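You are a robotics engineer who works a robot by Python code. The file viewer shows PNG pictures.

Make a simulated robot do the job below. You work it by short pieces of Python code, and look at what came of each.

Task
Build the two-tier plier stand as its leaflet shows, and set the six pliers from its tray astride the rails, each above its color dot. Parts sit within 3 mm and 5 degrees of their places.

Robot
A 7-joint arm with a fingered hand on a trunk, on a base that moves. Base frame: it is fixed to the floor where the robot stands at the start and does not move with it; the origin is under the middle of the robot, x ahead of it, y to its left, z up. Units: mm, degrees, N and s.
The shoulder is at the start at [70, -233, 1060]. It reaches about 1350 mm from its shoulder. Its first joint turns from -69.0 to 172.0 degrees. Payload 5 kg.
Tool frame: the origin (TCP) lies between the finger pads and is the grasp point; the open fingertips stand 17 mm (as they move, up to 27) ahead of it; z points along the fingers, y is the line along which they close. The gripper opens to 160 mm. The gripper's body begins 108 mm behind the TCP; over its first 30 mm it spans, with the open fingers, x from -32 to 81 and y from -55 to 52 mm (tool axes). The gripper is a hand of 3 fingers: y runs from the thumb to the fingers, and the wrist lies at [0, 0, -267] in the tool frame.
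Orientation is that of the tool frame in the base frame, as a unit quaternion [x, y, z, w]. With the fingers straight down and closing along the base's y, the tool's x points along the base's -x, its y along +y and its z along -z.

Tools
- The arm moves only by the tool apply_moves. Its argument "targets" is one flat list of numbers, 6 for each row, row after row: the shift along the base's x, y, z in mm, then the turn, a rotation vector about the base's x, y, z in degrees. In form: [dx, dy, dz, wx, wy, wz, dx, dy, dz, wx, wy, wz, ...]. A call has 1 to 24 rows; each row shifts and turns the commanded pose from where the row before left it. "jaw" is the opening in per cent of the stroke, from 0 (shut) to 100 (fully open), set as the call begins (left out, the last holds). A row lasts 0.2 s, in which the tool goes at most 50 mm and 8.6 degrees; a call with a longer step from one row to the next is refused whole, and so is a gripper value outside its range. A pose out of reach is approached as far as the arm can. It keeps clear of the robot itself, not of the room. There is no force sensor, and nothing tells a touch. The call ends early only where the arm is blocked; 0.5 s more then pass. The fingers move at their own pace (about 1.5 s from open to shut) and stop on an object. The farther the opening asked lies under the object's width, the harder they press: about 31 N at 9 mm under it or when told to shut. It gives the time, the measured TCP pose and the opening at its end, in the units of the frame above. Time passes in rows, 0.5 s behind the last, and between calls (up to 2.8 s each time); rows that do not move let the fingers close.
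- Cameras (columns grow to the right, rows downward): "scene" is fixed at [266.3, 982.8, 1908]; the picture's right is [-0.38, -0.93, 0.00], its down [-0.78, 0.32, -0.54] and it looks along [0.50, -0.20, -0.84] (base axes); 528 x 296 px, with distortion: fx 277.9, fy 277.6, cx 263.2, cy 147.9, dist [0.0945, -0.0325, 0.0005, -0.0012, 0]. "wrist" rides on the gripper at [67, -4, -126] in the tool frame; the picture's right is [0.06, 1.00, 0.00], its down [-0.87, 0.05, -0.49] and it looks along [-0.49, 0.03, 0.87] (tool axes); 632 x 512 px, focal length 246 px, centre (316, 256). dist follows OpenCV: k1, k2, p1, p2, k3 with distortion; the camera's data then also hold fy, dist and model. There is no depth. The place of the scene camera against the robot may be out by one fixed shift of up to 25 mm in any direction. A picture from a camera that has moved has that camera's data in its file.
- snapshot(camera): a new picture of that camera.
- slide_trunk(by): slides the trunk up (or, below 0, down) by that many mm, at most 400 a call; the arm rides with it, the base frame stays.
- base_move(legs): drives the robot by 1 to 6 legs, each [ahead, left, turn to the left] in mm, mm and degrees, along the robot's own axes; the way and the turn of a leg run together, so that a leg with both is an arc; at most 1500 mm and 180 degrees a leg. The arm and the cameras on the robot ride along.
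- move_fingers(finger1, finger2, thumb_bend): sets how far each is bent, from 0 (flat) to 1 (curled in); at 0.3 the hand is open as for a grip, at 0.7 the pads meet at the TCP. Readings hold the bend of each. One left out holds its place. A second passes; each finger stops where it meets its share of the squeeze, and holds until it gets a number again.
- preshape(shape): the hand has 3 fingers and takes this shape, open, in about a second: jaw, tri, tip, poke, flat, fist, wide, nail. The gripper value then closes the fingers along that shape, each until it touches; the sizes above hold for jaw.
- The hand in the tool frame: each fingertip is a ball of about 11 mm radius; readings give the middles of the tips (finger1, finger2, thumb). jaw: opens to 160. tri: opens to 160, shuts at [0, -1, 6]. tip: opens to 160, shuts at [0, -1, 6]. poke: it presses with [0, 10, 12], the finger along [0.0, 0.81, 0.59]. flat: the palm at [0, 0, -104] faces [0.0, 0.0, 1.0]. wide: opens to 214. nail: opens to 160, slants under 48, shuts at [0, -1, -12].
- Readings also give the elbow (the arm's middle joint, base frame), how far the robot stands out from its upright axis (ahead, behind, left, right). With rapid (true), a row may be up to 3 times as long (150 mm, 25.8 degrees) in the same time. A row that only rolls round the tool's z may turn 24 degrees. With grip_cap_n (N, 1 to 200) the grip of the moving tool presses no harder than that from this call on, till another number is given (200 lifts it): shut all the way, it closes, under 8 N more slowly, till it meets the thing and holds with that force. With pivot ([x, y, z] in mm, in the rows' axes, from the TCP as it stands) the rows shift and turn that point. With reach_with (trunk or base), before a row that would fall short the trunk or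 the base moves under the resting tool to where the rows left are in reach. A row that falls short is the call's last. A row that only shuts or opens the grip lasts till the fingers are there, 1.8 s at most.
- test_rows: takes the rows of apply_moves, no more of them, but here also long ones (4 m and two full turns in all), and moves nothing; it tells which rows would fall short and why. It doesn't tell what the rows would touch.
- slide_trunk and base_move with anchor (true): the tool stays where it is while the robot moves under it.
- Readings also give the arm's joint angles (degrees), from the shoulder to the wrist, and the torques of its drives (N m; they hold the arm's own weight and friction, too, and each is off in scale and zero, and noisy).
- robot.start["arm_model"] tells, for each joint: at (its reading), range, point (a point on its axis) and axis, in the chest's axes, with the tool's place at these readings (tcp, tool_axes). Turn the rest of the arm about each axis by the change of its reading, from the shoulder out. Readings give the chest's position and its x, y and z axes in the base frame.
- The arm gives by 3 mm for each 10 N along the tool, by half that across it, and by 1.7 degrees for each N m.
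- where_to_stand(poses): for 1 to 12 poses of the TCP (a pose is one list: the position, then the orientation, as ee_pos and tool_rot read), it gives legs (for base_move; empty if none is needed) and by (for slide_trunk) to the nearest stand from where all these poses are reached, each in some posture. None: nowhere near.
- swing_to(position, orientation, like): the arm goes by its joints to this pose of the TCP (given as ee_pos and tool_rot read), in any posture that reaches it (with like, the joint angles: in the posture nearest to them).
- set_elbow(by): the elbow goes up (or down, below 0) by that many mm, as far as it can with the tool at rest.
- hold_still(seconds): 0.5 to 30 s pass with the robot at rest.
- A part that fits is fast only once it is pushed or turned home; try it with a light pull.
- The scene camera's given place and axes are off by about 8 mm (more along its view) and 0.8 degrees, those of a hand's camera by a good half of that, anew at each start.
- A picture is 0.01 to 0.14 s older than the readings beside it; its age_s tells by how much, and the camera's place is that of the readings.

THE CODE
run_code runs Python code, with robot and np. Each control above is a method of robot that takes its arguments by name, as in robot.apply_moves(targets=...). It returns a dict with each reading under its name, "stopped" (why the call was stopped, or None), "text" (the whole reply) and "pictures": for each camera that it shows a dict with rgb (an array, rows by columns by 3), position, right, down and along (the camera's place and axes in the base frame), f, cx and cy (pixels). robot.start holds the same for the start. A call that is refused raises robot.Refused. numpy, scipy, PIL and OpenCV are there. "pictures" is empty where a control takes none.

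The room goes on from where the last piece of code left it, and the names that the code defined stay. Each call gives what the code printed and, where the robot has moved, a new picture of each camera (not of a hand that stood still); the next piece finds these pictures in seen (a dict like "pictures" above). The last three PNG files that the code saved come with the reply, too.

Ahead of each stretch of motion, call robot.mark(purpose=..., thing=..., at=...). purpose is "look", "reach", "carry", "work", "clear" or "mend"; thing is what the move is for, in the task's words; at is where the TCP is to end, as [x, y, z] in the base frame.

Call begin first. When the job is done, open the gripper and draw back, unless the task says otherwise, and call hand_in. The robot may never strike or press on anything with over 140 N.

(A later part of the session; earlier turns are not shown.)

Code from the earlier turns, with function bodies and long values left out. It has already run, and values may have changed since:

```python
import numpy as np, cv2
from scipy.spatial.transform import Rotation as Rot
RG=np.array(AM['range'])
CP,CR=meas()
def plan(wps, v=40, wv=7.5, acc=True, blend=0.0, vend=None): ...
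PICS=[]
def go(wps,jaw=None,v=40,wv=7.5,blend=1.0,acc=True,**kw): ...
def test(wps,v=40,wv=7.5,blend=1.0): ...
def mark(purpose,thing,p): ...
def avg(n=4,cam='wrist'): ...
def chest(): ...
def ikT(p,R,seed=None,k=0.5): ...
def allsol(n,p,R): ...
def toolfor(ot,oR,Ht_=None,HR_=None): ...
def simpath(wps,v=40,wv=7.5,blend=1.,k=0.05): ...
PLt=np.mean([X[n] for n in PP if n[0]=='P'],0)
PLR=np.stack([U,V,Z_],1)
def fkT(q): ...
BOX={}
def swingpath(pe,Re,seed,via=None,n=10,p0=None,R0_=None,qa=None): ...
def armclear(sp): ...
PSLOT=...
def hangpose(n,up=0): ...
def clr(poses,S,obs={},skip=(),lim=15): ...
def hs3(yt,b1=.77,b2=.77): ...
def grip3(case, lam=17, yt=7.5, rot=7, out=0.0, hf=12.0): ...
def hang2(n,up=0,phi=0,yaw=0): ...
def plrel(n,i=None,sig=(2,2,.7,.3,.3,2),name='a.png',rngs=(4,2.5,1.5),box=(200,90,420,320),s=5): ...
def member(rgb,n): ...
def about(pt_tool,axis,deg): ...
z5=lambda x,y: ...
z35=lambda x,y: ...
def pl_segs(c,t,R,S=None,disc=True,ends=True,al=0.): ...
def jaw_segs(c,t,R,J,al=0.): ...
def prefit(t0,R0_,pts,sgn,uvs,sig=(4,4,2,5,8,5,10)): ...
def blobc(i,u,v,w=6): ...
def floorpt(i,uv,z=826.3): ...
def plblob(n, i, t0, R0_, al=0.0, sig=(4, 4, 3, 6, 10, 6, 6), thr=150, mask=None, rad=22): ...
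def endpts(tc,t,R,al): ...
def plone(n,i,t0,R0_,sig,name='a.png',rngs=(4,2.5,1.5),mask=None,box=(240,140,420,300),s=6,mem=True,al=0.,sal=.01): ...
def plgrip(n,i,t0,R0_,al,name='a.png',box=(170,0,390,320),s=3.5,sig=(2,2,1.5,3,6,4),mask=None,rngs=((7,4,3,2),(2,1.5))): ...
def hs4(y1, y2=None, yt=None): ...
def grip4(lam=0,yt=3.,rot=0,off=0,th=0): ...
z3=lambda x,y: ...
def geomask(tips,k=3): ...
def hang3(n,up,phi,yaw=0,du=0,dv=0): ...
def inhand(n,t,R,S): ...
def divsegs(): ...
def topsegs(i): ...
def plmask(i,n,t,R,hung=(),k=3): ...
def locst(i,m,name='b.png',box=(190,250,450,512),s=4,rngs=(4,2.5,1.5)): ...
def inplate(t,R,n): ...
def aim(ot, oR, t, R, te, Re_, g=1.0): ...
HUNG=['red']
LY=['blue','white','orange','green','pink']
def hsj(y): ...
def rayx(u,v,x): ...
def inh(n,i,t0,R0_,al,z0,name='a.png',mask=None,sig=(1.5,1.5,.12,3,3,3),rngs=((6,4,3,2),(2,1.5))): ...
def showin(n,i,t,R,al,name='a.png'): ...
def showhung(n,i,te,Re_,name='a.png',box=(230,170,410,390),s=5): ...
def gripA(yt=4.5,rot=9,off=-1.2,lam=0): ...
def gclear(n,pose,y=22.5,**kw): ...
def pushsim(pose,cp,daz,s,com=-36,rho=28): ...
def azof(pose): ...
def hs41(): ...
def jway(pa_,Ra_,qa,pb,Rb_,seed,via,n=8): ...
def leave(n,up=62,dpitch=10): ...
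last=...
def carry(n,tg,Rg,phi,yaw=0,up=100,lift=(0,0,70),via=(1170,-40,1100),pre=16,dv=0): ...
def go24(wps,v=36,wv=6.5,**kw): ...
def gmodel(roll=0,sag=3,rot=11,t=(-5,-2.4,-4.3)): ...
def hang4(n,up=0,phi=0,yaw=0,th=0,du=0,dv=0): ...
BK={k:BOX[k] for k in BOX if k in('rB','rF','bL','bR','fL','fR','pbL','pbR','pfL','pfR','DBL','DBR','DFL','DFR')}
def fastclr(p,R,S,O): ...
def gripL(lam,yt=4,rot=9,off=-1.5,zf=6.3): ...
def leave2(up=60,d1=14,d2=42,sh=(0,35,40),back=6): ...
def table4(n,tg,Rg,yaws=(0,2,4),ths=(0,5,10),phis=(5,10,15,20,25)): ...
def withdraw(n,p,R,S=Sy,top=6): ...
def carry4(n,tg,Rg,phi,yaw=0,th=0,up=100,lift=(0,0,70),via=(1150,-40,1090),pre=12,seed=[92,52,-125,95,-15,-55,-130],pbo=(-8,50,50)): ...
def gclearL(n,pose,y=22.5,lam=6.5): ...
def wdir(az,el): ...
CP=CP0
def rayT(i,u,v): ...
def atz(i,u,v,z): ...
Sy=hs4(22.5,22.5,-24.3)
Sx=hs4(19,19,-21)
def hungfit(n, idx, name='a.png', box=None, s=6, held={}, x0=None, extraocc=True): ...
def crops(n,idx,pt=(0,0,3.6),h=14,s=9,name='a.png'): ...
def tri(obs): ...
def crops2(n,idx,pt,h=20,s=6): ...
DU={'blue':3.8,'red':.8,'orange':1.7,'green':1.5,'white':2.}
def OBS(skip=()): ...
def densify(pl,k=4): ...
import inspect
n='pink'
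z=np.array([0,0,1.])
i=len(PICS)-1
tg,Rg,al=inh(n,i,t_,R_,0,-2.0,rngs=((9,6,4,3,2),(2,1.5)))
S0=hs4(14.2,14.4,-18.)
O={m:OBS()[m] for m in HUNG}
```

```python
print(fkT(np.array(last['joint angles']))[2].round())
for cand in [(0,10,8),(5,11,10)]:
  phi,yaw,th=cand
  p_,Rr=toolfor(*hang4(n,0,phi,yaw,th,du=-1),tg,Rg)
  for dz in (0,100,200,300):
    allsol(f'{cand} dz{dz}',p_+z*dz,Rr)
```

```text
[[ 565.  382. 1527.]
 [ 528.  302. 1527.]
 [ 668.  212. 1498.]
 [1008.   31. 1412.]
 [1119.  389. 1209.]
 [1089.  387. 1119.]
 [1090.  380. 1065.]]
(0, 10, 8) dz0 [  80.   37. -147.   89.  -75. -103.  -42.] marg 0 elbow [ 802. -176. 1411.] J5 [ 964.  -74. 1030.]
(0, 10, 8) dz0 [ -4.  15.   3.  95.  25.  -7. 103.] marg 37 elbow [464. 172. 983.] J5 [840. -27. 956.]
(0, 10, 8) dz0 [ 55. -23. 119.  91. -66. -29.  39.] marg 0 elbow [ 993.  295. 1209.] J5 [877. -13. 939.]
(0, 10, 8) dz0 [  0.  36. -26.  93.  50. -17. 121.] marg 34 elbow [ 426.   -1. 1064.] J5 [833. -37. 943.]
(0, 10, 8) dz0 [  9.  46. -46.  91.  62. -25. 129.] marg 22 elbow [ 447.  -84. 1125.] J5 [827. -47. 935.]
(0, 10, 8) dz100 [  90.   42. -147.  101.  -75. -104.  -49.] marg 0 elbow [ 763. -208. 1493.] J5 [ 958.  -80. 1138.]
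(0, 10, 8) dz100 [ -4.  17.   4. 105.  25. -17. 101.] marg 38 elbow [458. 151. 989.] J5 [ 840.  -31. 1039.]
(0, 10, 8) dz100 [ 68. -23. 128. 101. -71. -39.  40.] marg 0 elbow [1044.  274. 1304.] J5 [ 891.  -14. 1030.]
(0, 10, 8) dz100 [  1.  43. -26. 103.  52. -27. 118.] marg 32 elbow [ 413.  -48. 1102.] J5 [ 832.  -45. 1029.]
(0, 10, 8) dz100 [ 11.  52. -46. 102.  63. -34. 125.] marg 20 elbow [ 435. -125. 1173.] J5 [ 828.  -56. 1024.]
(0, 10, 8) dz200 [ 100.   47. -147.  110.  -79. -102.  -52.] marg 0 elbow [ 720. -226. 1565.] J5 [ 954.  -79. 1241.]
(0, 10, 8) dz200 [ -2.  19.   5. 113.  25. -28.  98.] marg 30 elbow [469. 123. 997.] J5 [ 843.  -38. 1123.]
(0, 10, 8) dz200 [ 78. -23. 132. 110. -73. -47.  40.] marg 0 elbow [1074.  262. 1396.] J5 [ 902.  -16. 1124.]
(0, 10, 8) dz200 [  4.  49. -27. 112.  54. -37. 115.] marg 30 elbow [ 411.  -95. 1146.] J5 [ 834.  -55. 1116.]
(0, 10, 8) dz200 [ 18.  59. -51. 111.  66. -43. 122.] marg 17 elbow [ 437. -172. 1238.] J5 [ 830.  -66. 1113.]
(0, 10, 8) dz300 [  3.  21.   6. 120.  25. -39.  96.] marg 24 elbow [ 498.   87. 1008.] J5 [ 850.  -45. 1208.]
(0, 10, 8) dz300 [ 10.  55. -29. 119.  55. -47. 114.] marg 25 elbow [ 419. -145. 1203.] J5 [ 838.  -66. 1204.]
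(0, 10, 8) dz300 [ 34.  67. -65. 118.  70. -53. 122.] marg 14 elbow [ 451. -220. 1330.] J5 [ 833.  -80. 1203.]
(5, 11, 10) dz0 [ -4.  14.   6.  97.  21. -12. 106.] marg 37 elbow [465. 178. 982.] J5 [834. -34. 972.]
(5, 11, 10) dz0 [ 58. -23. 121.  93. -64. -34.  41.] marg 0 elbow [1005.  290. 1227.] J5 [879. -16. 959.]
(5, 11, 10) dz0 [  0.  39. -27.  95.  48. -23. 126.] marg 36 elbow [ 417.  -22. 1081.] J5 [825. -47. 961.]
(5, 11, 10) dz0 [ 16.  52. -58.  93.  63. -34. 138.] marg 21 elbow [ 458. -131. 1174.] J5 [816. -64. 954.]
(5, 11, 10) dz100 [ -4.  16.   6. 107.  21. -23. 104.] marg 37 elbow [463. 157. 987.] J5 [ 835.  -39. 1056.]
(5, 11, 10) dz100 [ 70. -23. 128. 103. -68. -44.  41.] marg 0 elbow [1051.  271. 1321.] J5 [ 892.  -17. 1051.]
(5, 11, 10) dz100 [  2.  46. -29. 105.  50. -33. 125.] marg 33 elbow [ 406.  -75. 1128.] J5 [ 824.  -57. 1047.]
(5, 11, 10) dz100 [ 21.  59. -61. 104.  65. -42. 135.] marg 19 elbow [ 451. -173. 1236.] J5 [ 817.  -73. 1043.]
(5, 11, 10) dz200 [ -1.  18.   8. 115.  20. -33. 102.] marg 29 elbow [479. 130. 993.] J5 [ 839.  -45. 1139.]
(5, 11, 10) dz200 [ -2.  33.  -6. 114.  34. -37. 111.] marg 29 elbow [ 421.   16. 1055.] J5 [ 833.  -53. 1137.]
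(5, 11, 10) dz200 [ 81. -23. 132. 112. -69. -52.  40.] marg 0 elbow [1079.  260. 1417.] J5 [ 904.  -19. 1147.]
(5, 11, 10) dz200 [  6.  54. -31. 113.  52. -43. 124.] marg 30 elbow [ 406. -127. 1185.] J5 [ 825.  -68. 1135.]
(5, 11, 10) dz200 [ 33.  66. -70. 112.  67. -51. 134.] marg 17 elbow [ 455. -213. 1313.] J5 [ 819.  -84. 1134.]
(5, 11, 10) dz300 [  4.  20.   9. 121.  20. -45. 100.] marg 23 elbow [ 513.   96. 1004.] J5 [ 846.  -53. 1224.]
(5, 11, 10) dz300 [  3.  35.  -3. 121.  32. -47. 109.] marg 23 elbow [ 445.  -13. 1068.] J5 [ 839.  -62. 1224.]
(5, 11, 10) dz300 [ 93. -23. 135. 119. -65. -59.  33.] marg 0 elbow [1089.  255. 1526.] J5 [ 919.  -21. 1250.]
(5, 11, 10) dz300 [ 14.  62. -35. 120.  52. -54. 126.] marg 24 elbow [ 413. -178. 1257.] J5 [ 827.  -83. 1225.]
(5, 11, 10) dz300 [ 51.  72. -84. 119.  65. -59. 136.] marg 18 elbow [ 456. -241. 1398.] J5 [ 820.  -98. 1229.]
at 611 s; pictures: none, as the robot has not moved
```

```python
phi,yaw,th=0,10,8
wps=carry4(n,tg,Rg,phi,yaw,th,up=105,lift=(0,0,60),via=(1120,-10,1120),pbo=(-12,45,45),seed=[85,40,-140,95,-55,-85,-65])
p_,Rr=toolfor(*hang4(n,0,phi,yaw,th,du=-1),tg,Rg)
withdraw(n,p_,Rr,S=Sx)
print();withdraw(n,p_,Rr,S=Sy)
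```

```text
qb [  99.   45. -147.  115.  -84.  -93.  -41.] 13.6
arm min l [-236.  -82. -103. -146.] min z [1410. 1030.  968.  969.] margin 0.0 end [  80.   36. -147.   89.  -75. -103.  -41.    0.]
[[  81.    8. -120.  104.  -69.  -19.   68.    0.]
 [  94.   11. -123.  115.  -72.  -20.   63.    0.]
 [ 104.   15. -130.  121.  -75.  -28.   48.    0.]
 [ 110.   20. -140.  124.  -79.  -42.   28.    0.]
 [ 109.   26. -147.  123.  -84.  -60.    8.   20.]
 [  96.   51. -132.  119.  -81.  -88.  -45.    0.]
 [  88.   43. -147.  100.  -76. -104.  -46.    0.]]
{'DFL': (21.0, 24, [-98, 13, -3]), 'pbL': (27.9, 23, [-91, -39, 3]), 'rF': (30.5, 24, [-98, 13, -3]), 'fL': (33.5, 24, [-91, -39, 3]), 'pfL': (35.3, 23, [-98, 13, -3]), 'white': (39.4, 24, [-91, -39, 3])}
descent {'rF': (2.5, 20, [-20, -13, -1]), 'pbL': (6.8, 20, [0, -51, -36])}
28 would fall short: row 9, 10, 11, 12, 13, 14 (row 9: joint 3, 5 at its end (1 is at the shoulder); short by 38.0 mm and 10.0 degrees; another posture of the arm reaches the last pose; with reach_with the robot looks for a place from which the rows are in reach)
fingertips at the last pose, as now bent (base frame): [[1034.0, 333.0, 988.0], [1035.0, 332.0, 958.0], [1043.0, 364.0, 973.0]]
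(5.0, 8.2, 'pbL', 3.0, 20, 40, 6)
(5.0, 6.8, 'pbL', 3.0, 0, 60, 6)
(4.9, 7.5, 'pbL', 2.9, 10, 50, 6)
(4.9, 7.1, 'pbL', 2.9, 20, 40, 0)
(4.9, 5.7, 'pbL', 2.9, 0, 60, 0)
(4.8, 6.5, 'pbL', 2.8, -10, 60, 6)

(6.7, 6.7, 'pbL', 5.2, 30, 30, 6)
(6.7, 6.7, 'pbL', 4.7, 40, 40, 6)
(6.6, 7.1, 'pbL', 4.6, 40, 30, 6)
(6.5, 7.2, 'fL', 4.5, 40, 20, 6)
(6.5, 6.5, 'pfL', 5.1, 30, 20, 6)
(6.4, 6.5, 'fL', 4.4, 40, 10, 6)
at 611 s; pictures: scene, wrist
```

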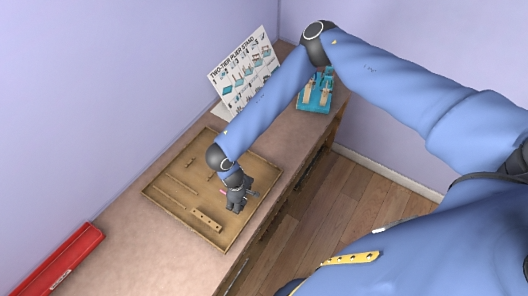

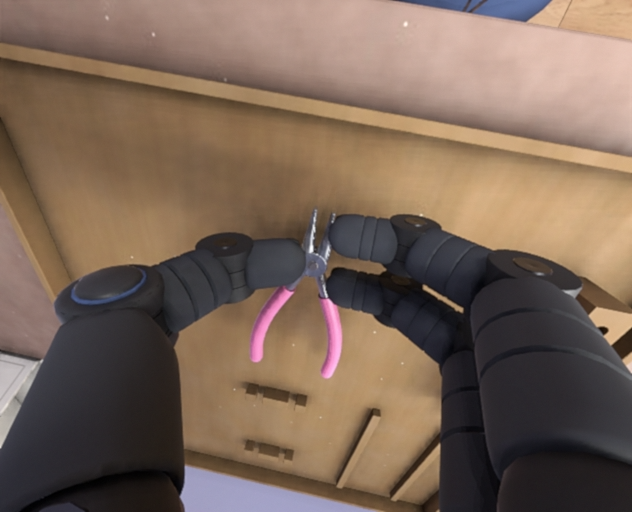

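```python
p1=CP+z*60;qa=ikT(p1,CR,None,.05)[0];print(qa.round())
for up_ in (105,80,50,24,0):
    pa,Ra=toolfor(*hang4(n,up_,phi,yaw,th),tg,Rg)
    for sd in ([80,37,-147,89,-75,-103,-42],[85,48,-130,100,-50,-103,-70],[9,46,-46,91,62,-25,129]):
        q_,e_,_=ikT(pa,Ra,sd,.3);print(up_,q_.round(),round(e_,1))
pa,Ra=toolfor(*hang4(n,105,phi,yaw,th),tg,Rg)
for sd in ([85,48,-130,100,-50,-103,-70],[9,46,-46,91,62,-25,129]):
    qb=ikT(pa,Ra,sd,.3)[0]
    for f in np.linspace(0,1,9):
        r_=fkT(qa+(qb-qa)*f);print(round(f,2),r_[0].round(),r_[1][:,2].round(2),r_[1][:,0].round(2),'elbow',r_[2][3].round())
```

```text
[  87.    7. -121.  108.  -69.  -15.   71.]
105 [  90.   44. -147.  101.  -77. -105.  -47.] 0.0
105 [  90.   44. -147.  101.  -77. -105.  -47.] 0.0
105 [  1.  45. -28. 104.  53. -28. 120.] 0.0
80 [  88.   42. -147.   99.  -76. -104.  -46.] 0.0
80 [  88.   42. -147.   99.  -76. -104.  -46.] 0.0
80 [  1.  44. -28. 102.  53. -26. 120.] 0.0
50 [  85.   40. -147.   95.  -75. -104.  -45.] 0.0
50 [  85.   40. -147.   95.  -75. -104.  -45.] 0.0
50 [  1.  42. -29.  98.  52. -23. 121.] 0.0
24 [  82.   38. -147.   92.  -75. -104.  -43.] 0.0
24 [  82.   38. -147.   92.  -75. -104.  -43.] 0.0
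24 [  1.  40. -29.  95.  52. -21. 122.] 0.0
0 [  80.   36. -147.   89.  -75. -103.  -41.] 0.0
0 [  80.   36. -147.   89.  -75. -103.  -41.] 0.0
0 [  2.  38. -29.  92.  52. -19. 123.] 0.0
0.0 [1098.  352.  912.] [ 0.02 -0.13 -0.99] [-1.   -0.08 -0.01] elbow [1020.   34. 1475.]
0.12 [1135.  249.  904.] [ 0.16 -0.27 -0.95] [-0.96 -0.28 -0.08] elbow [ 997.   -6. 1477.]
0.25 [1159.  144.  907.] [ 0.28 -0.41 -0.87] [-0.88 -0.48 -0.06] elbow [ 970.  -44. 1480.]
0.38 [1168.   42.  922.] [ 0.37 -0.54 -0.76] [-0.77 -0.63  0.07] elbow [ 940.  -79. 1482.]
0.5 [1164.  -53.  945.] [ 0.44 -0.65 -0.62] [-0.65 -0.71  0.28] elbow [ 907. -112. 1485.]
0.62 [1148. -139.  975.] [ 0.5  -0.74 -0.46] [-0.51 -0.68  0.53] elbow [ 871. -143. 1488.]
0.75 [1122. -212. 1009.] [ 0.54 -0.79 -0.3 ] [-0.36 -0.53  0.77] elbow [ 833. -170. 1490.]
0.88 [1087. -272. 1044.] [ 0.57 -0.81 -0.13] [-0.19 -0.29  0.94] elbow [ 792. -194. 1492.]
1.0 [1047. -317. 1076.] [ 0.61 -0.79  0.02] [-0.02  0.01  1.  ] elbow [ 750. -214. 1494.]
0.0 [1098.  352.  912.] [ 0.02 -0.13 -0.99] [-1.   -0.08 -0.01] elbow [1020.   34. 1475.]
0.12 [1117.  513.  916.] [ 0.08  0.31 -0.95] [-0.97  0.23 -0.01] elbow [ 982.    4. 1379.]
0.25 [1178.  599.  974.] [ 0.26  0.62 -0.74] [-0.83  0.53  0.16] elbow [ 926.  -19. 1292.]
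0.38 [1265.  586. 1042.] [ 0.52  0.71 -0.49] [-0.58  0.71  0.41] elbow [ 855.  -35. 1216.]
0.5 [1342.  475. 1086.] [ 0.78  0.57 -0.27] [-0.27  0.69  0.67] elbow [ 771.  -46. 1157.]
0.62 [1373.  291. 1095.] [ 0.96  0.25 -0.14] [-0.01  0.52  0.85] elbow [ 679.  -53. 1117.]
0.75 [1332.   73. 1080.] [ 0.99 -0.14 -0.09] [0.12 0.29 0.95] elbow [ 583.  -57. 1097.]
0.88 [1217. -140. 1066.] [ 0.86 -0.51 -0.05] [0.11 0.09 0.99] elbow [ 488.  -60. 1098.]
1.0 [1047. -317. 1076.] [ 0.61 -0.79  0.02] [-0.02  0.01  1.  ] elbow [ 401.  -63. 1118.]
at 611 s; pictures: none, as the robot has not moved
```

```python
for cand in [(-2,8,8),(-2,9,8),(-3,9,8),(-2,10,8),(-3,8,10),(-2,9,6),(0,9,8)]:
    p_,Rr=toolfor(*hang4(n,0,*cand,du=-1),tg,Rg)
    q_,e_,_=ikT(p_,Rr,[80,37,-147,89,-75,-103,-42],.3)
    print(cand,[tuple(map(str,fastclr(p_,Rr,S_,O))) for S_ in (S0,Sx,Sy)],q_.round(),round(e_,1))
phi,yaw,th=-2,9,8
pa,Ra=toolfor(*hang4(n,100,phi,yaw,th),tg,Rg)
def carry5(pa,Ra,pbo,via,lift=50):
    p1=CP+z*lift;qa=ikT(p1,CR,None,.05)[0];pb=pa+np.array(pbo,float)
    w=swingpath(pb,Ra,[88,44,-145,100,-70,-104,-50],via=via,n=8,p0=p1,qa=qa)
    wps=[(p1,CR)]+w+[(pa,Ra)]
    fin=wps+[toolfor(*hang4(n,0,phi,yaw,th),tg,Rg)]
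    sp=simpath(fin);armclear(sp);print(sp[::3].round())
    print(clr(plan(wps),inhand(n,tg,Rg,S0),OBS([n]),lim=40));test(fin);return wps
wps=carry5(pa,Ra,(5,30,25),(1150,-30,1040))
```

```text
(-2, 8, 8) [('5.5', 'pbL'), ('3.8', 'pbL'), ('2.3', 'pbL')] [  80.   37. -147.   90.  -64. -103.  -53.] 0.0
(-2, 9, 8) [('5.3', 'fL'), ('4.9', 'pbL'), ('3.4', 'pbL')] [  80.   37. -147.   89.  -67. -104.  -50.] 0.0
(-3, 9, 8) [('4.9', 'fL'), ('5.3', 'pbL'), ('3.8', 'pbL')] [  79.   37. -147.   89.  -65. -105.  -52.] 0.0
(-2, 10, 8) [('5.1', 'fL'), ('5.6', 'fL'), ('4.5', 'pbL')] [  79.   37. -147.   89.  -70. -105.  -47.] 0.0
(-3, 8, 10) [('5.5', 'fL'), ('4.4', 'pbL'), ('2.8', 'pbL')] [  79.   37. -147.   89.  -62. -105.  -53.] 0.0
(-2, 9, 6) [('4.8', 'fL'), ('4.8', 'pbL'), ('3.4', 'pbL')] [  80.   37. -147.   90.  -68. -103.  -51.] 0.0
(0, 9, 8) [('5.7', 'rF'), ('4.2', 'pbL'), ('2.6', 'pbL')] [  80.   37. -147.   90.  -72. -102.  -45.] 0.0
qb [  91.   47. -143.  107.  -65. -107.  -64.] 0.0
arm min l [-229.  -83.  -98. -142.] min z [1394. 1024.  960.  962.] margin 0.0 end [  77.   38. -142.   88.  -76. -106.  -44.    0.]
[[  81.    8. -120.  104.  -69.  -19.   68.    0.]
 [  89.   12. -122.  111.  -70.  -23.   60.    0.]
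 [  95.   18. -127.  115.  -70.  -33.   45.    0.]
 [  98.   23. -132.  117.  -71.  -45.   27.    0.]
 [  99.   27. -138.  117.  -75.  -59.   12.    0.]
 [  99.   27. -145.  114.  -84.  -70.    6.    0.]
 [  82.   48. -120.  111.  -82.  -95.  -38.    0.]
 [  84.   50. -129.  107.  -79. -106.  -53.    0.]
 [  80.   43. -140.   94.  -78. -108.  -47.    0.]]
{'rB': (14.5, 22, [-91, -39, 3]), 'pbL': (14.5, 23, [-91, -39, 3]), 'bL': (15.5, 22, [-91, -39, 3]), 'DFL': (21.2, 25, [-98, 13, -3]), 'rF': (27.1, 25, [-98, 13, -3]), 'fL': (29.5, 25, [-91, -39, 3]), 'pfL': (30.9, 25, [-91, -39, 3]), 'white': (36.8, 25, [-91, -39, 3])}
27 would fall short: row 9, 10, 11, 12, 13, 14 (row 9: joint 3, 5 at its end (1 is at the shoulder); short by 16.0 mm and 5.0 degrees; another posture of the arm reaches the last pose; with reach_with the robot looks for a place from which the rows are in reach)
fingertips at the last pose, as now bent (base frame): [[1033.0, 334.0, 988.0], [1035.0, 332.0, 958.0], [1043.0, 364.0, 973.0]]
at 611 s; pictures: scene, wrist
```

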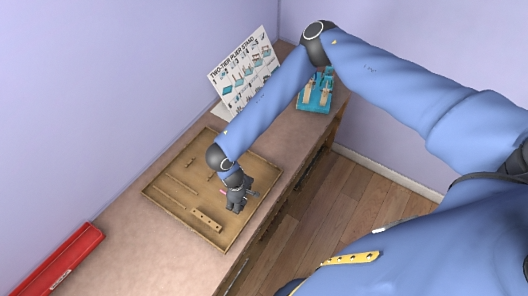

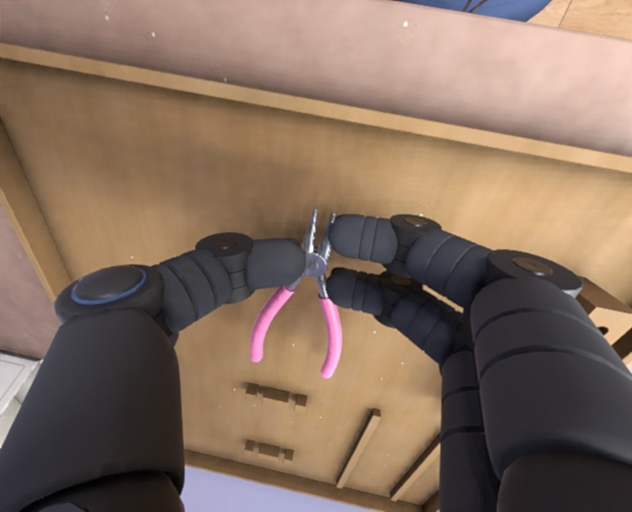

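```python
def carry6(pa,Ra,pbo,delta,lift=45,Rb=None,n_=10,sd=[88,44,-145,100,-70,-104,-50],show=True):
    p1=CP+z*lift;qa=ikT(p1,CR,None,.05)[0];pb=pa+np.array(pbo,float);Rb=Ra if Rb is None else Rb
    qb,e,_=ikT(pb,Rb,sd,.3);qc=(qa+qb)/2+2*np.array(delta,float);w=[]
    a_=fkT(qa)[0];b_=fkT(qb)[0]
    for f in np.linspace(0,1,n_+1)[1:]:
        q=(1-f)**2*qa+2*f*(1-f)*qc+f*f*qb;p,R,_=fkT(q);w.append((p+(p1-a_)*(1-f)+(pb-b_)*f,R))
    w[-1]=(pb,Rb)
    wps=[(p1,CR)]+w+[(pa,Ra)]
    if show: print('qb',qb.round());print(np.array([x[0] for x in wps]).round().tolist())
    fin=wps+[toolfor(*hang4(n,0,phi,yaw,th),tg,Rg)]
    sp=simpath(fin);armclear(sp)
    if show: print(sp[::3].round())
    print(clr(plan(wps),inhand(n,tg,Rg,S0),OBS([n]),lim=40));test(fin);return wps
Rb=toolfor(*hang4(n,100,phi+4,yaw-5,th),tg,Rg)[1]
wps=carry6(pa,Ra,(0,25,25),[5,2,3,3,8,0,-5],Rb=Rb)
```

```text
qb [  90.   50. -137.  108.  -63. -103.  -71.]
[[1098.0, 352.0, 897.0], [1151.0, 296.0, 918.0], [1193.0, 233.0, 943.0], [1221.0, 163.0, 970.0], [1236.0, 90.0, 998.0], [1235.0, 15.0, 1024.0], [1219.0, -59.0, 1046.0], [1190.0, -129.0, 1065.0], [1150.0, -191.0, 1080.0], [1101.0, -245.0, 1090.0], [1046.0, -288.0, 1097.0], [1046.0, -313.0, 1072.0]]
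arm min l [-233.  -83.  -98. -142.] min z [1395. 1025.  960.  962.] margin 5.0 end [  77.   38. -142.   88.  -76. -106.  -45.    0.]
[[  81.    8. -120.  104.  -69.  -19.   68.    0.]
 [  87.   13. -121.  108.  -66.  -27.   52.    0.]
 [  91.   19. -124.  110.  -61.  -39.   30.    0.]
 [  94.   25. -128.  111.  -58.  -51.    9.    0.]
 [  96.   30. -132.  111.  -58.  -63.   -9.    0.]
 [  96.   34. -135.  110.  -65.  -75.  -21.    0.]
 [  87.   44. -126.  108.  -78.  -89.  -36.    0.]
 [  83.   51. -124.  108.  -75. -101.  -59.    0.]
 [  81.   43. -140.   94.  -78. -108.  -47.    0.]]
{'rB': (13.2, 22, [-91, -39, 3]), 'bL': (14.4, 22, [-91, -39, 3]), 'pbL': (16.4, 23, [-91, -39, 3]), 'DFL': (21.2, 25, [-98, 13, -3]), 'rF': (27.1, 25, [-98, 13, -3]), 'fL': (29.5, 25, [-91, -39, 3]), 'pfL': (30.9, 25, [-91, -39, 3]), 'white': (36.8, 25, [-91, -39, 3])}
27 every row is in reach
fingertips at the last pose, as now bent (base frame): [[1033.0, 334.0, 988.0], [1035.0, 332.0, 958.0], [1043.0, 364.0, 973.0]]
at 611 s; pictures: scene, wrist
```

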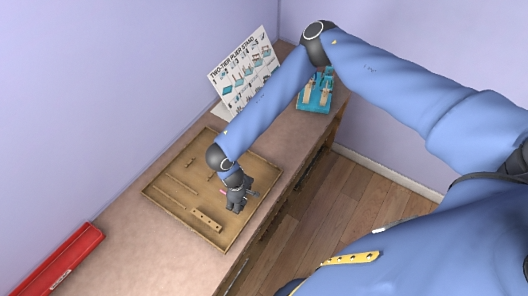

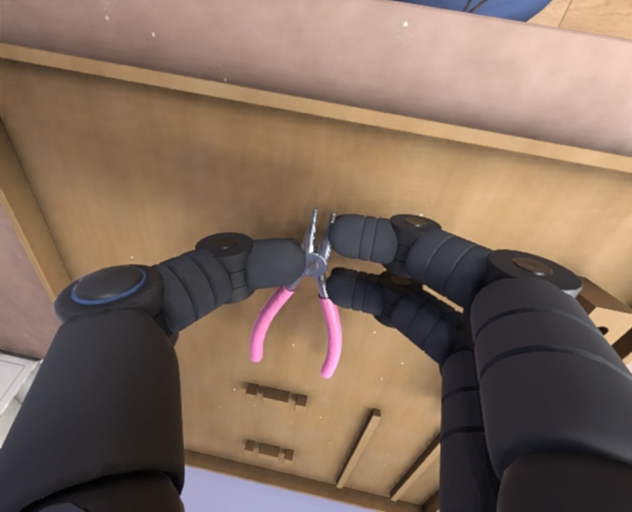

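```python
print(list(BOX.keys()))
w2=carry6(pa,Ra,(0,22,42),[5,2,3,3,8,0,-5],Rb=Rb,show=False)
N=len(w2)-2
wps=[w2[0]]+[(p+np.array([-45,0,8])*4*f*(1-f),R) for (p,R),f in zip(w2[1:-1],np.linspace(0,1,N+1)[1:])]+[w2[-1]]
fin=wps+[toolfor(*hang4(n,0,phi,yaw,th),tg,Rg)]
sp=simpath(fin);armclear(sp);print(sp[::3].round());print(np.array([x[0] for x in wps]).round().tolist())
print(clr(plan(wps),inhand(n,tg,Rg,S0),OBS([n]),lim=60));test(fin)
S_=inhand(n,tg,Rg,S0);print('max a',max((p+S_[:,:3]@R.T)[:,0].max() for p,R in plan(wps)))
print(len(plan(wps,36,6.5)))
```

```text
['table', 'rightwall', 'plate', 'strip', 'leaflet', 'bR', 'bL', 'fR', 'backwall', 'fL', 'rB', 'rF', 'pfL', 'holder', 'pfR', 'pbL', 'pbR', 'DBR', 'DBL', 'DFR', 'DFL', 'twR', 'twL', 'twF', 'twB', 'bar1', 'bar2', 'bar3', 'bar4']
arm min l [-237.  -83.  -98. -142.] min z [1396. 1025.  960.  962.] margin 4.0 end [  77.   38. -143.   88.  -75. -106.  -45.    0.]
{'DFL': (21.2, 25, [-98, 13, -3]), 'rB': (21.3, 20, [-98, 13, -3]), 'pbL': (21.4, 21, [-98, 13, -3]), 'bL': (25.3, 21, [-98, 13, -3]), 'rF': (27.1, 25, [-98, 13, -3]), 'fL': (29.5, 25, [-91, -39, 3]), 'pfL': (30.9, 25, [-91, -39, 3]), 'white': (34.6, 22, [-86, -39, 3])}
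28 every row is in reach
fingertips at the last pose, as now bent (base frame): [[1033.0, 334.0, 988.0], [1035.0, 332.0, 958.0], [1043.0, 364.0, 973.0]]
arm min l [-239.  -83.  -98. -142.] min z [1395. 1024.  960.  962.] margin 2.0 end [  77.   38. -142.   88.  -76. -106.  -44.    0.]
[[  81.    8. -120.  104.  -69.  -19.   68.    0.]
 [  88.   14. -121.  111.  -66.  -28.   53.    0.]
 [  92.   21. -125.  115.  -63.  -41.   32.    0.]
 [  95.   28. -129.  117.  -61.  -54.   12.    0.]
 [  97.   33. -133.  117.  -63.  -66.   -5.    0.]
 [  96.   38. -134.  115.  -74.  -77.  -15.    0.]
 [  85.   49. -121.  112.  -80.  -92.  -40.    0.]
 [  84.   53. -124.  109.  -77. -102.  -61.    0.]
 [  80.   43. -140.   94.  -78. -108.  -47.    0.]]
[[1098.0, 352.0, 897.0], [1135.0, 294.0, 922.0], [1164.0, 230.0, 952.0], [1183.0, 160.0, 983.0], [1192.0, 86.0, 1013.0], [1189.0, 11.0, 1041.0], [1175.0, -63.0, 1066.0], [1152.0, -132.0, 1085.0], [1121.0, -195.0, 1100.0], [1084.0, -248.0, 1110.0], [1046.0, -291.0, 1114.0], [1046.0, -313.0, 1072.0]]
{'DFL': (21.2, 25, [-98, 13, -3]), 'rF': (27.1, 25, [-98, 13, -3]), 'pbL': (27.6, 24, [-91, -39, 3]), 'fL': (29.5, 25, [-91, -39, 3]), 'rB': (30.2, 20, [-98, 13, -3]), 'bL': (30.6, 22, [-91, -39, 3]), 'pfL': (30.9, 25, [-91, -39, 3]), 'white': (36.8, 25, [-91, -39, 3]), 'table': (42.6, 0, [-83, 15, -3]), 'twF': (44.9, 0, [24, -3, -2]), 'DBL': (49.3, 25, [-91, -39, 3])}
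27 every row is in reach
fingertips at the last pose, as now bent (base frame): [[1033.0, 334.0, 988.0], [1035.0, 332.0, 958.0], [1043.0, 364.0, 973.0]]
max a 1273.7769814802543
29
at 611 s; pictures: scene, wrist
```

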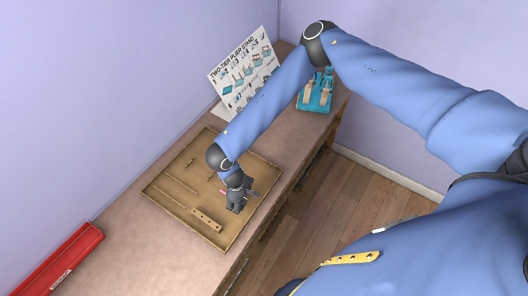

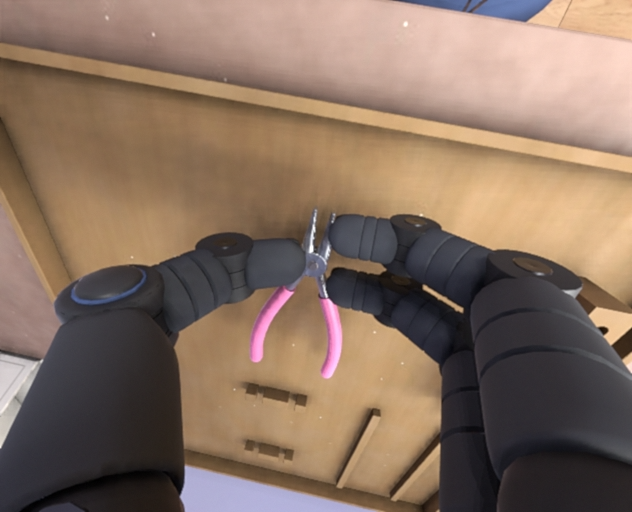

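```python
wps=[((a[0]+b[0])/2,a[1]) for a,b in zip(wps,w2)]
mark('carry','pink pliers',toolfor(*hang4(n,0,phi,yaw,th),tg,Rg)[0])
go24(wps)
member.bg='stand'
avg();i=len(PICS)-1;print(PICS[i]['tips'])
```

```text
rows 24 1.22
t 617.3 pos [1046.91 -315.84 1073.5 ] err [ 0.85 -2.7   1.95] rot err [-0.31 -0.02 -0.1 ] gap 8.8 q [87.6, 45.9, -142.9, 101.4, -72.8, -107.7, -54.4] stopped None
pic 258
[[ 14.4  14.  -12. ]
 [-15.2  14.4 -11.3]
 [ -0.5 -16.9 -13. ]]
at 617 s; pictures: scene, wrist
```

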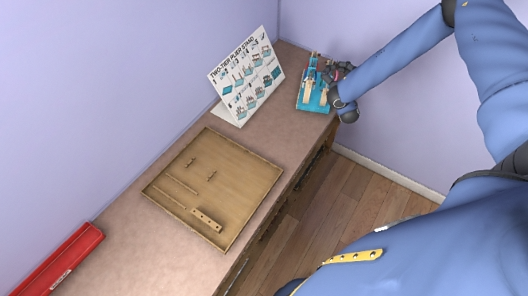

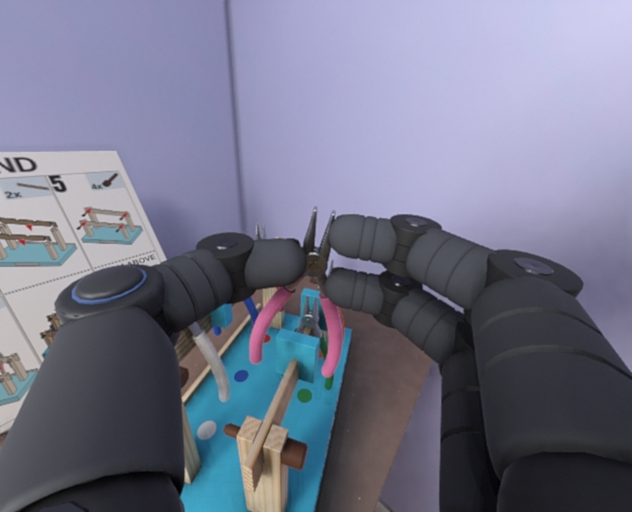

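```python
tg2,Rg2,al=inh(n,i,tg,Rg,al,-1.5,name='b.png');print(tg2,Rg2,al)
te,Re_=locst(i,plmask(i,n,tg2,Rg2,hung=HUNG))
inplate(te+Re_@tg2,Re_@Rg2,n)
print('target');inplate(*hang4(n,100,phi,yaw,th),n)
```

```text
d [ 0.17 -0.28  0.01  0.1   2.69 -0.13  0.04] hinge -0.0 n [71, 9] ends [1.  0.4]
d [-0.01 -0.    0.01 -0.07 -0.05 -0.01  0.02] hinge -0.0 n [68, 9] ends [0.3 0.2]
world [1046.98 -313.93 1066.78] pitch 81.7 roll -7.4 tips in plier [[13.9, 23.0, 8.9], [18.0, -6.4, 8.7], [-14.7, 4.3, 12.5]]
[-6.44 -2.   -1.53] [[-0.13  0.99 -0.02]
 [ 0.99  0.13 -0.07]
 [-0.07 -0.02 -1.  ]] -0.012634895182248109
fit [-1.95  0.16 -0.68 -0.04 -0.41  0.34] sd [0.18 0.2  0.17 0.07 0.05 0.05] n 168 med 0.24
pink pivot from slot (u,v,z) [ -1.4 -18.5 110.6] lean along rail -2.4 lean across -8.4 yaw 12.3
target
pink pivot from slot (u,v,z) [ -3.9 -15.7 110.1] lean along rail -2.0 lean across -8.0 yaw 9.4
at 617 s; pictures: b.png
```

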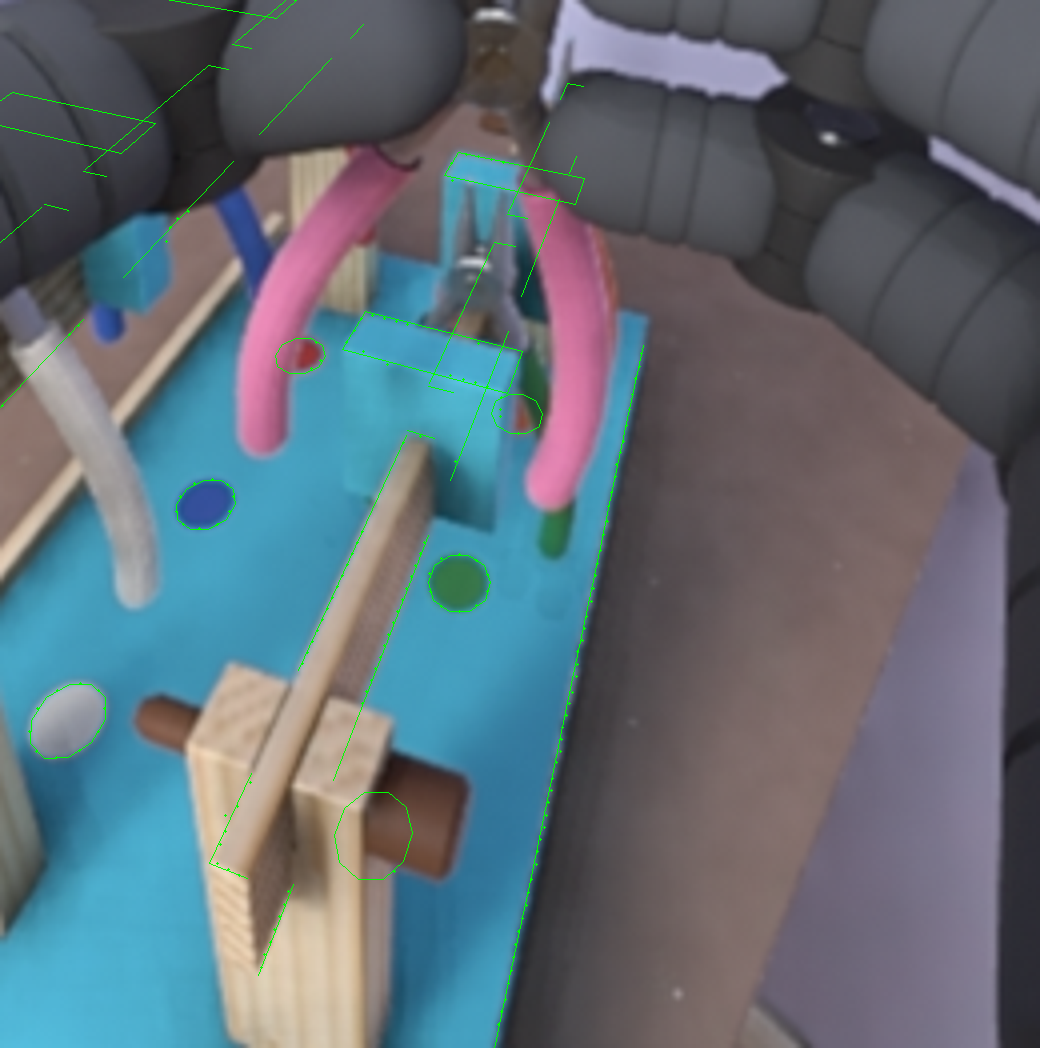

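```python
S0=hs4(14.2,14.4,-17.2)
for cand in [(-2,9,8),(-2,10,8),(-2,11,8),(-2,12,8),(-3,10,7),(-4,10,8),(-4,10,6),(-4,11,6),(-3,11,7),(-5,9,8),(-5,10,10)]:
    p_,Rr=toolfor(*hang4(n,0,*cand,du=-1.5),tg2,Rg2)
    q_,e_,_=ikT(p_,Rr,[80,37,-147,89,-75,-103,-42],.3)
    print(cand,[tuple(map(str,fastclr(p_,Rr,S_,O))) for S_ in (S0,Sx,Sy)],q_.round(),round(e_,1))
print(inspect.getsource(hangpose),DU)
```

```text
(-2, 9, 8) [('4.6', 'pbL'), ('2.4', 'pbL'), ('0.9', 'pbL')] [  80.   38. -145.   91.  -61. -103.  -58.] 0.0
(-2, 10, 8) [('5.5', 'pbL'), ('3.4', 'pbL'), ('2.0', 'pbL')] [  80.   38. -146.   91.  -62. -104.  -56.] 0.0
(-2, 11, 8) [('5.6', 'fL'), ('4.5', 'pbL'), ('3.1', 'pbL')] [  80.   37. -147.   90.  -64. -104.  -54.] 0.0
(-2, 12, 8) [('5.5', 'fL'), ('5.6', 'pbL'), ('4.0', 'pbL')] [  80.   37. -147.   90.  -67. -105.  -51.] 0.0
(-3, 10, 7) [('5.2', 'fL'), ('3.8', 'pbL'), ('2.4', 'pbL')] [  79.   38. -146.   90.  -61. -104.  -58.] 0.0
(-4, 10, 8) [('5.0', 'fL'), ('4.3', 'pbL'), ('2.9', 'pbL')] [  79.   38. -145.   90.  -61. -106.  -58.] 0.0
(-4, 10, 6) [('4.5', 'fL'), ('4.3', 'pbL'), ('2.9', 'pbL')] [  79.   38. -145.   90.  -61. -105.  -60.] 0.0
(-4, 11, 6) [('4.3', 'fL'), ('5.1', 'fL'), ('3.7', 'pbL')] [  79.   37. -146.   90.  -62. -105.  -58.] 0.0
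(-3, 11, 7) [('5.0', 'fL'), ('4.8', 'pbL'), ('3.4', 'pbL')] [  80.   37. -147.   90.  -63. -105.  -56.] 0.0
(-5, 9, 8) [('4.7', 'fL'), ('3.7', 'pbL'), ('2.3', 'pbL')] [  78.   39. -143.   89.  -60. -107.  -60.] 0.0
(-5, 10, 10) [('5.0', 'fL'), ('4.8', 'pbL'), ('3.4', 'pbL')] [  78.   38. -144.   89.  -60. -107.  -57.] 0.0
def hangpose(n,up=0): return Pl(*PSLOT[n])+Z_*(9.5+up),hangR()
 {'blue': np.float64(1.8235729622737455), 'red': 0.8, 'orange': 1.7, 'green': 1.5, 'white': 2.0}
at 617 s; pictures: none, as the robot has not moved
```

```python
phi,yaw,th=-3,10.5,7
pt,Rt=toolfor(*hang4(n,24,phi,yaw,th,du=-1.5,dv=-3),tg2,Rg2)
print(clr(densify([(te,Re_),(pt,Rt)]) if False else [(te+(pt-te)*f,Rot.from_rotvec(Rot.from_matrix(Rt@Re_.T).as_rotvec()*f).as_matrix()@Re_) for f in np.linspace(0,1,16)],inhand(n,tg2,Rg2,S0),OBS([n]),lim=15))
pn,Rn=aim(*hang4(n,24,phi,yaw,th,du=-1.5,dv=-3),tg2,Rg2,te,Re_,.55)
print(CP,pn,pt)
c_=clr([(pt,Rt)],inhand(n,tg2,Rg2,S0),OBS([n]),lim=15)
if min(v_[0] for v_ in c_.values())>3:
    go([(pn,Rn)],v=14,wv=2)
    avg();i=len(PICS)-1
    tg2,Rg2,al=inh(n,i,tg2,Rg2,al,-1.5,name='a.png');print(tg2,al)
    te,Re_=locst(i,plmask(i,n,tg2,Rg2,hung=HUNG))
    inplate(te+Re_@tg2,Re_@Rg2,n)
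    print('target');inplate(*hang4(n,24,phi,yaw,th,du=-1.5,dv=-3),n)
```

```text
{'rF': (6.2, 15, [-36, -23, 0]), 'pbL': (11.3, 15, [0, -56, -42])}
[1046.07 -313.15 1071.55] [1054.83 -308.54  996.43] [1053.78 -310.06  997.02]
t 619.9 pos [1054.83 -311.59  996.9 ] err [-0.01 -3.04  0.47] rot err [-0.18  0.2  -0.01] gap 8.1 q [79.6, 41.1, -141.3, 92.8, -69.9, -107.1, -54.5] stopped None
pic 259
d [-2.37 -3.05 -0.01  5.53  6.53  2.48 -0.25] hinge -0.7 n [48, 0] ends [0.9]
d [  3.47  -3.52   0.01   7.39 -19.22  -2.47  -0.01] hinge -0.6 n [37, 0] ends [-0.2  1. ]
world [1056.41 -310.04  984.25] pitch 71.8 roll -9.4 tips in plier [[13.0, 30.8, -0.0], [18.4, 2.2, 5.3], [-13.3, 13.4, 13.6]]
[-12.93  -1.55  -0.7 ] -0.6149595170103245
fit [-1.8   0.26 -0.13  0.11 -0.23  0.37] sd [0.08 0.09 0.06 0.04 0.03 0.04] n 189 med 0.2
pink pivot from slot (u,v,z) [-1.8 -8.1 28.6] lean along rail -16.0 lean across -9.1 yaw -0.9
target
pink pivot from slot (u,v,z) [-3.4 -7.5 35. ] lean along rail -3.0 lean across -7.0 yaw 10.9
at 620 s; pictures: scene, wrist, a.png, b.png
```

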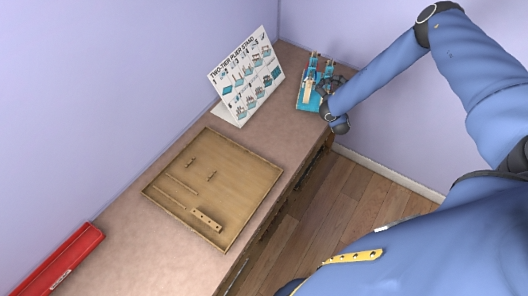

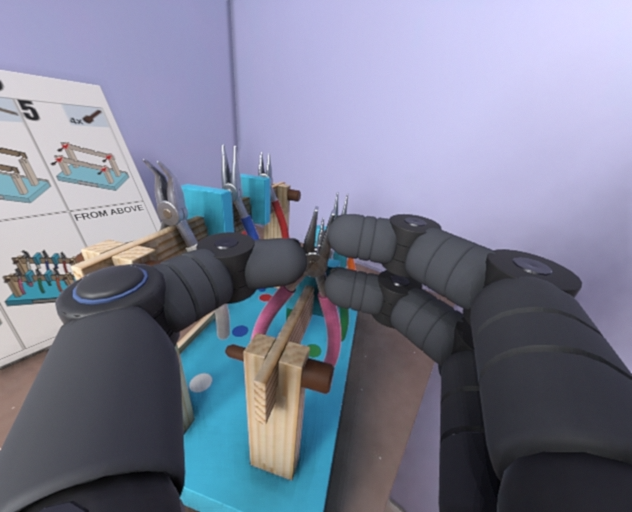

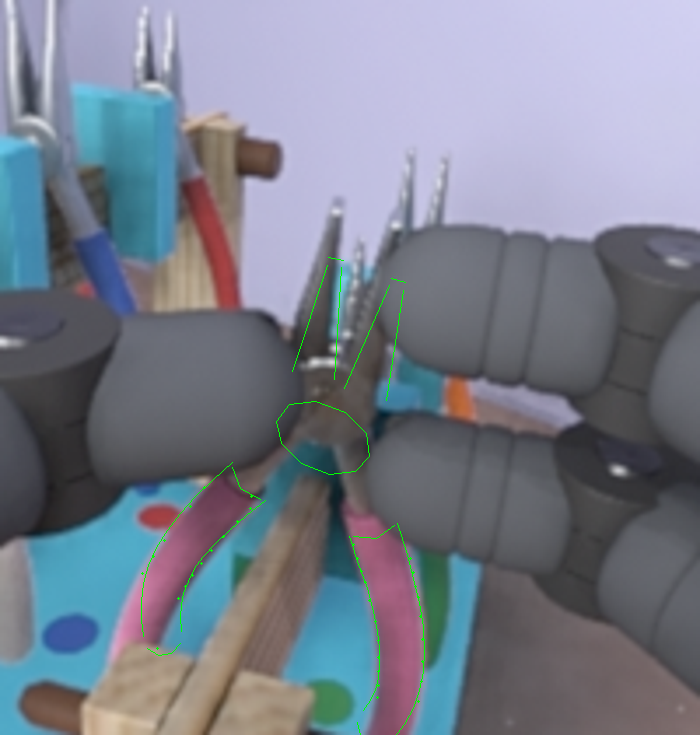

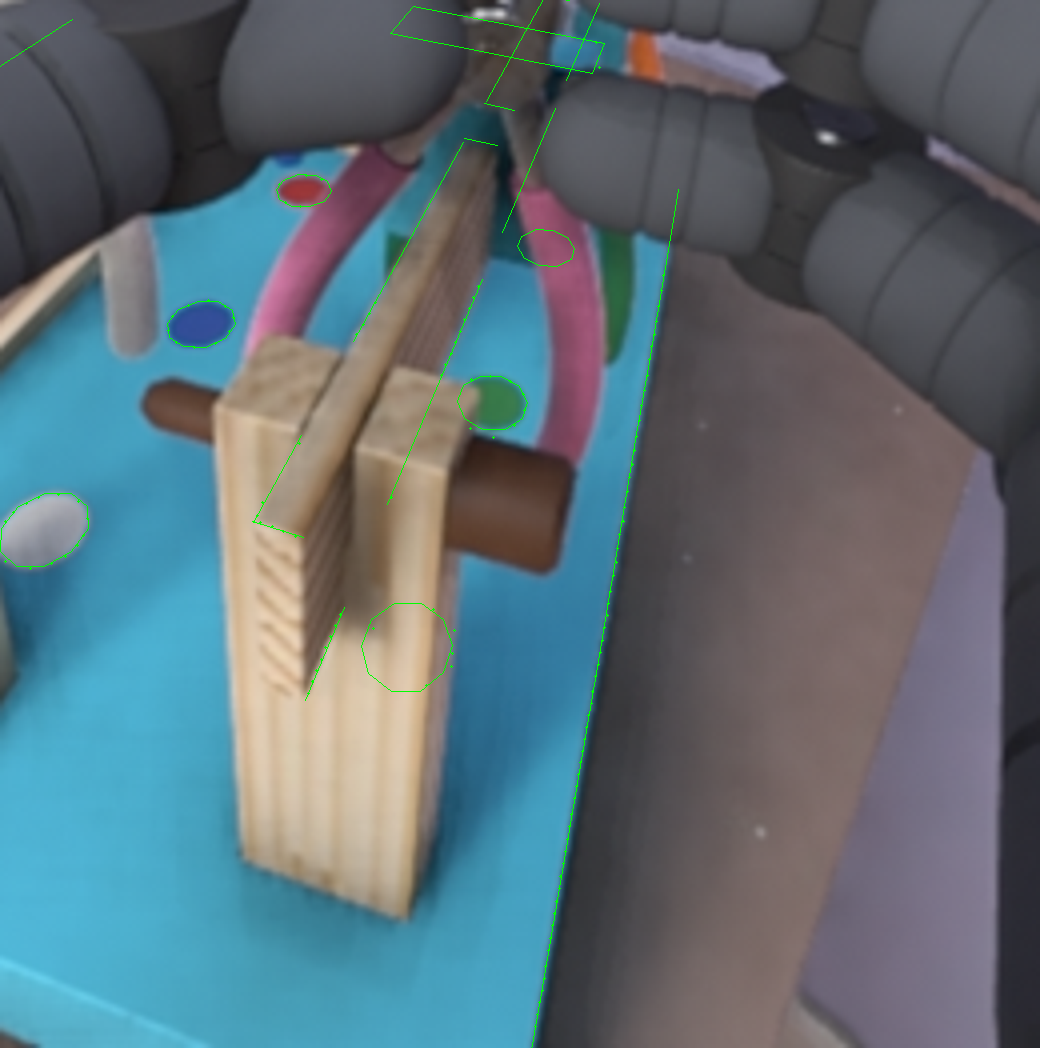

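```python
tg2,Rg2,al=inh(n,258,tg,Rg,0.,-1.5,name='b.png');print(tg2,al)
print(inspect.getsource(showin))
A_=PICS[258]['rgb'][190:390,235:375];B_=PICS[259]['rgb'][190:390,235:375]
from PIL import Image
im=np.hstack([A_,B_,((A_.astype(int)+B_)//2).astype(np.uint8)])
Image.fromarray(cv2.resize(im,None,fx=4,fy=4,interpolation=cv2.INTER_CUBIC)).save('c.png')
te,Re_=locst(i,plmask(i,n,tg2,Rg2,hung=HUNG),name='b.png')
inplate(te+Re_@tg2,Re_@Rg2,n)
showin(n,i,tg2,Rg2)
```

```text
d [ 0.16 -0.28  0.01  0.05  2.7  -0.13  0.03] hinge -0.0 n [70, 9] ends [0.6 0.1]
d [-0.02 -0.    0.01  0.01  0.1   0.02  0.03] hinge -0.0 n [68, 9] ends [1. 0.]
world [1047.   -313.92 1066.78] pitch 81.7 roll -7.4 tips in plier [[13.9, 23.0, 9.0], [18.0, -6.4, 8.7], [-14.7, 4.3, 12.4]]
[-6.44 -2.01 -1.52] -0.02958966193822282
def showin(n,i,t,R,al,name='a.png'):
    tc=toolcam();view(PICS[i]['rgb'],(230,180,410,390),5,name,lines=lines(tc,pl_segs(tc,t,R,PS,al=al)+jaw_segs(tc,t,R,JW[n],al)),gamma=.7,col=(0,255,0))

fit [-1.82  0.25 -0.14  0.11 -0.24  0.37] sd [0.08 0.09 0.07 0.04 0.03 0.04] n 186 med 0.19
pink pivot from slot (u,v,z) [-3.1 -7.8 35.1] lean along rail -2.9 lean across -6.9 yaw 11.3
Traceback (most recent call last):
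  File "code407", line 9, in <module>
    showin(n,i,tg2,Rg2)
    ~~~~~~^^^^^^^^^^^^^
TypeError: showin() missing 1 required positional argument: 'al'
at 620 s; pictures: c.png, b.png
```

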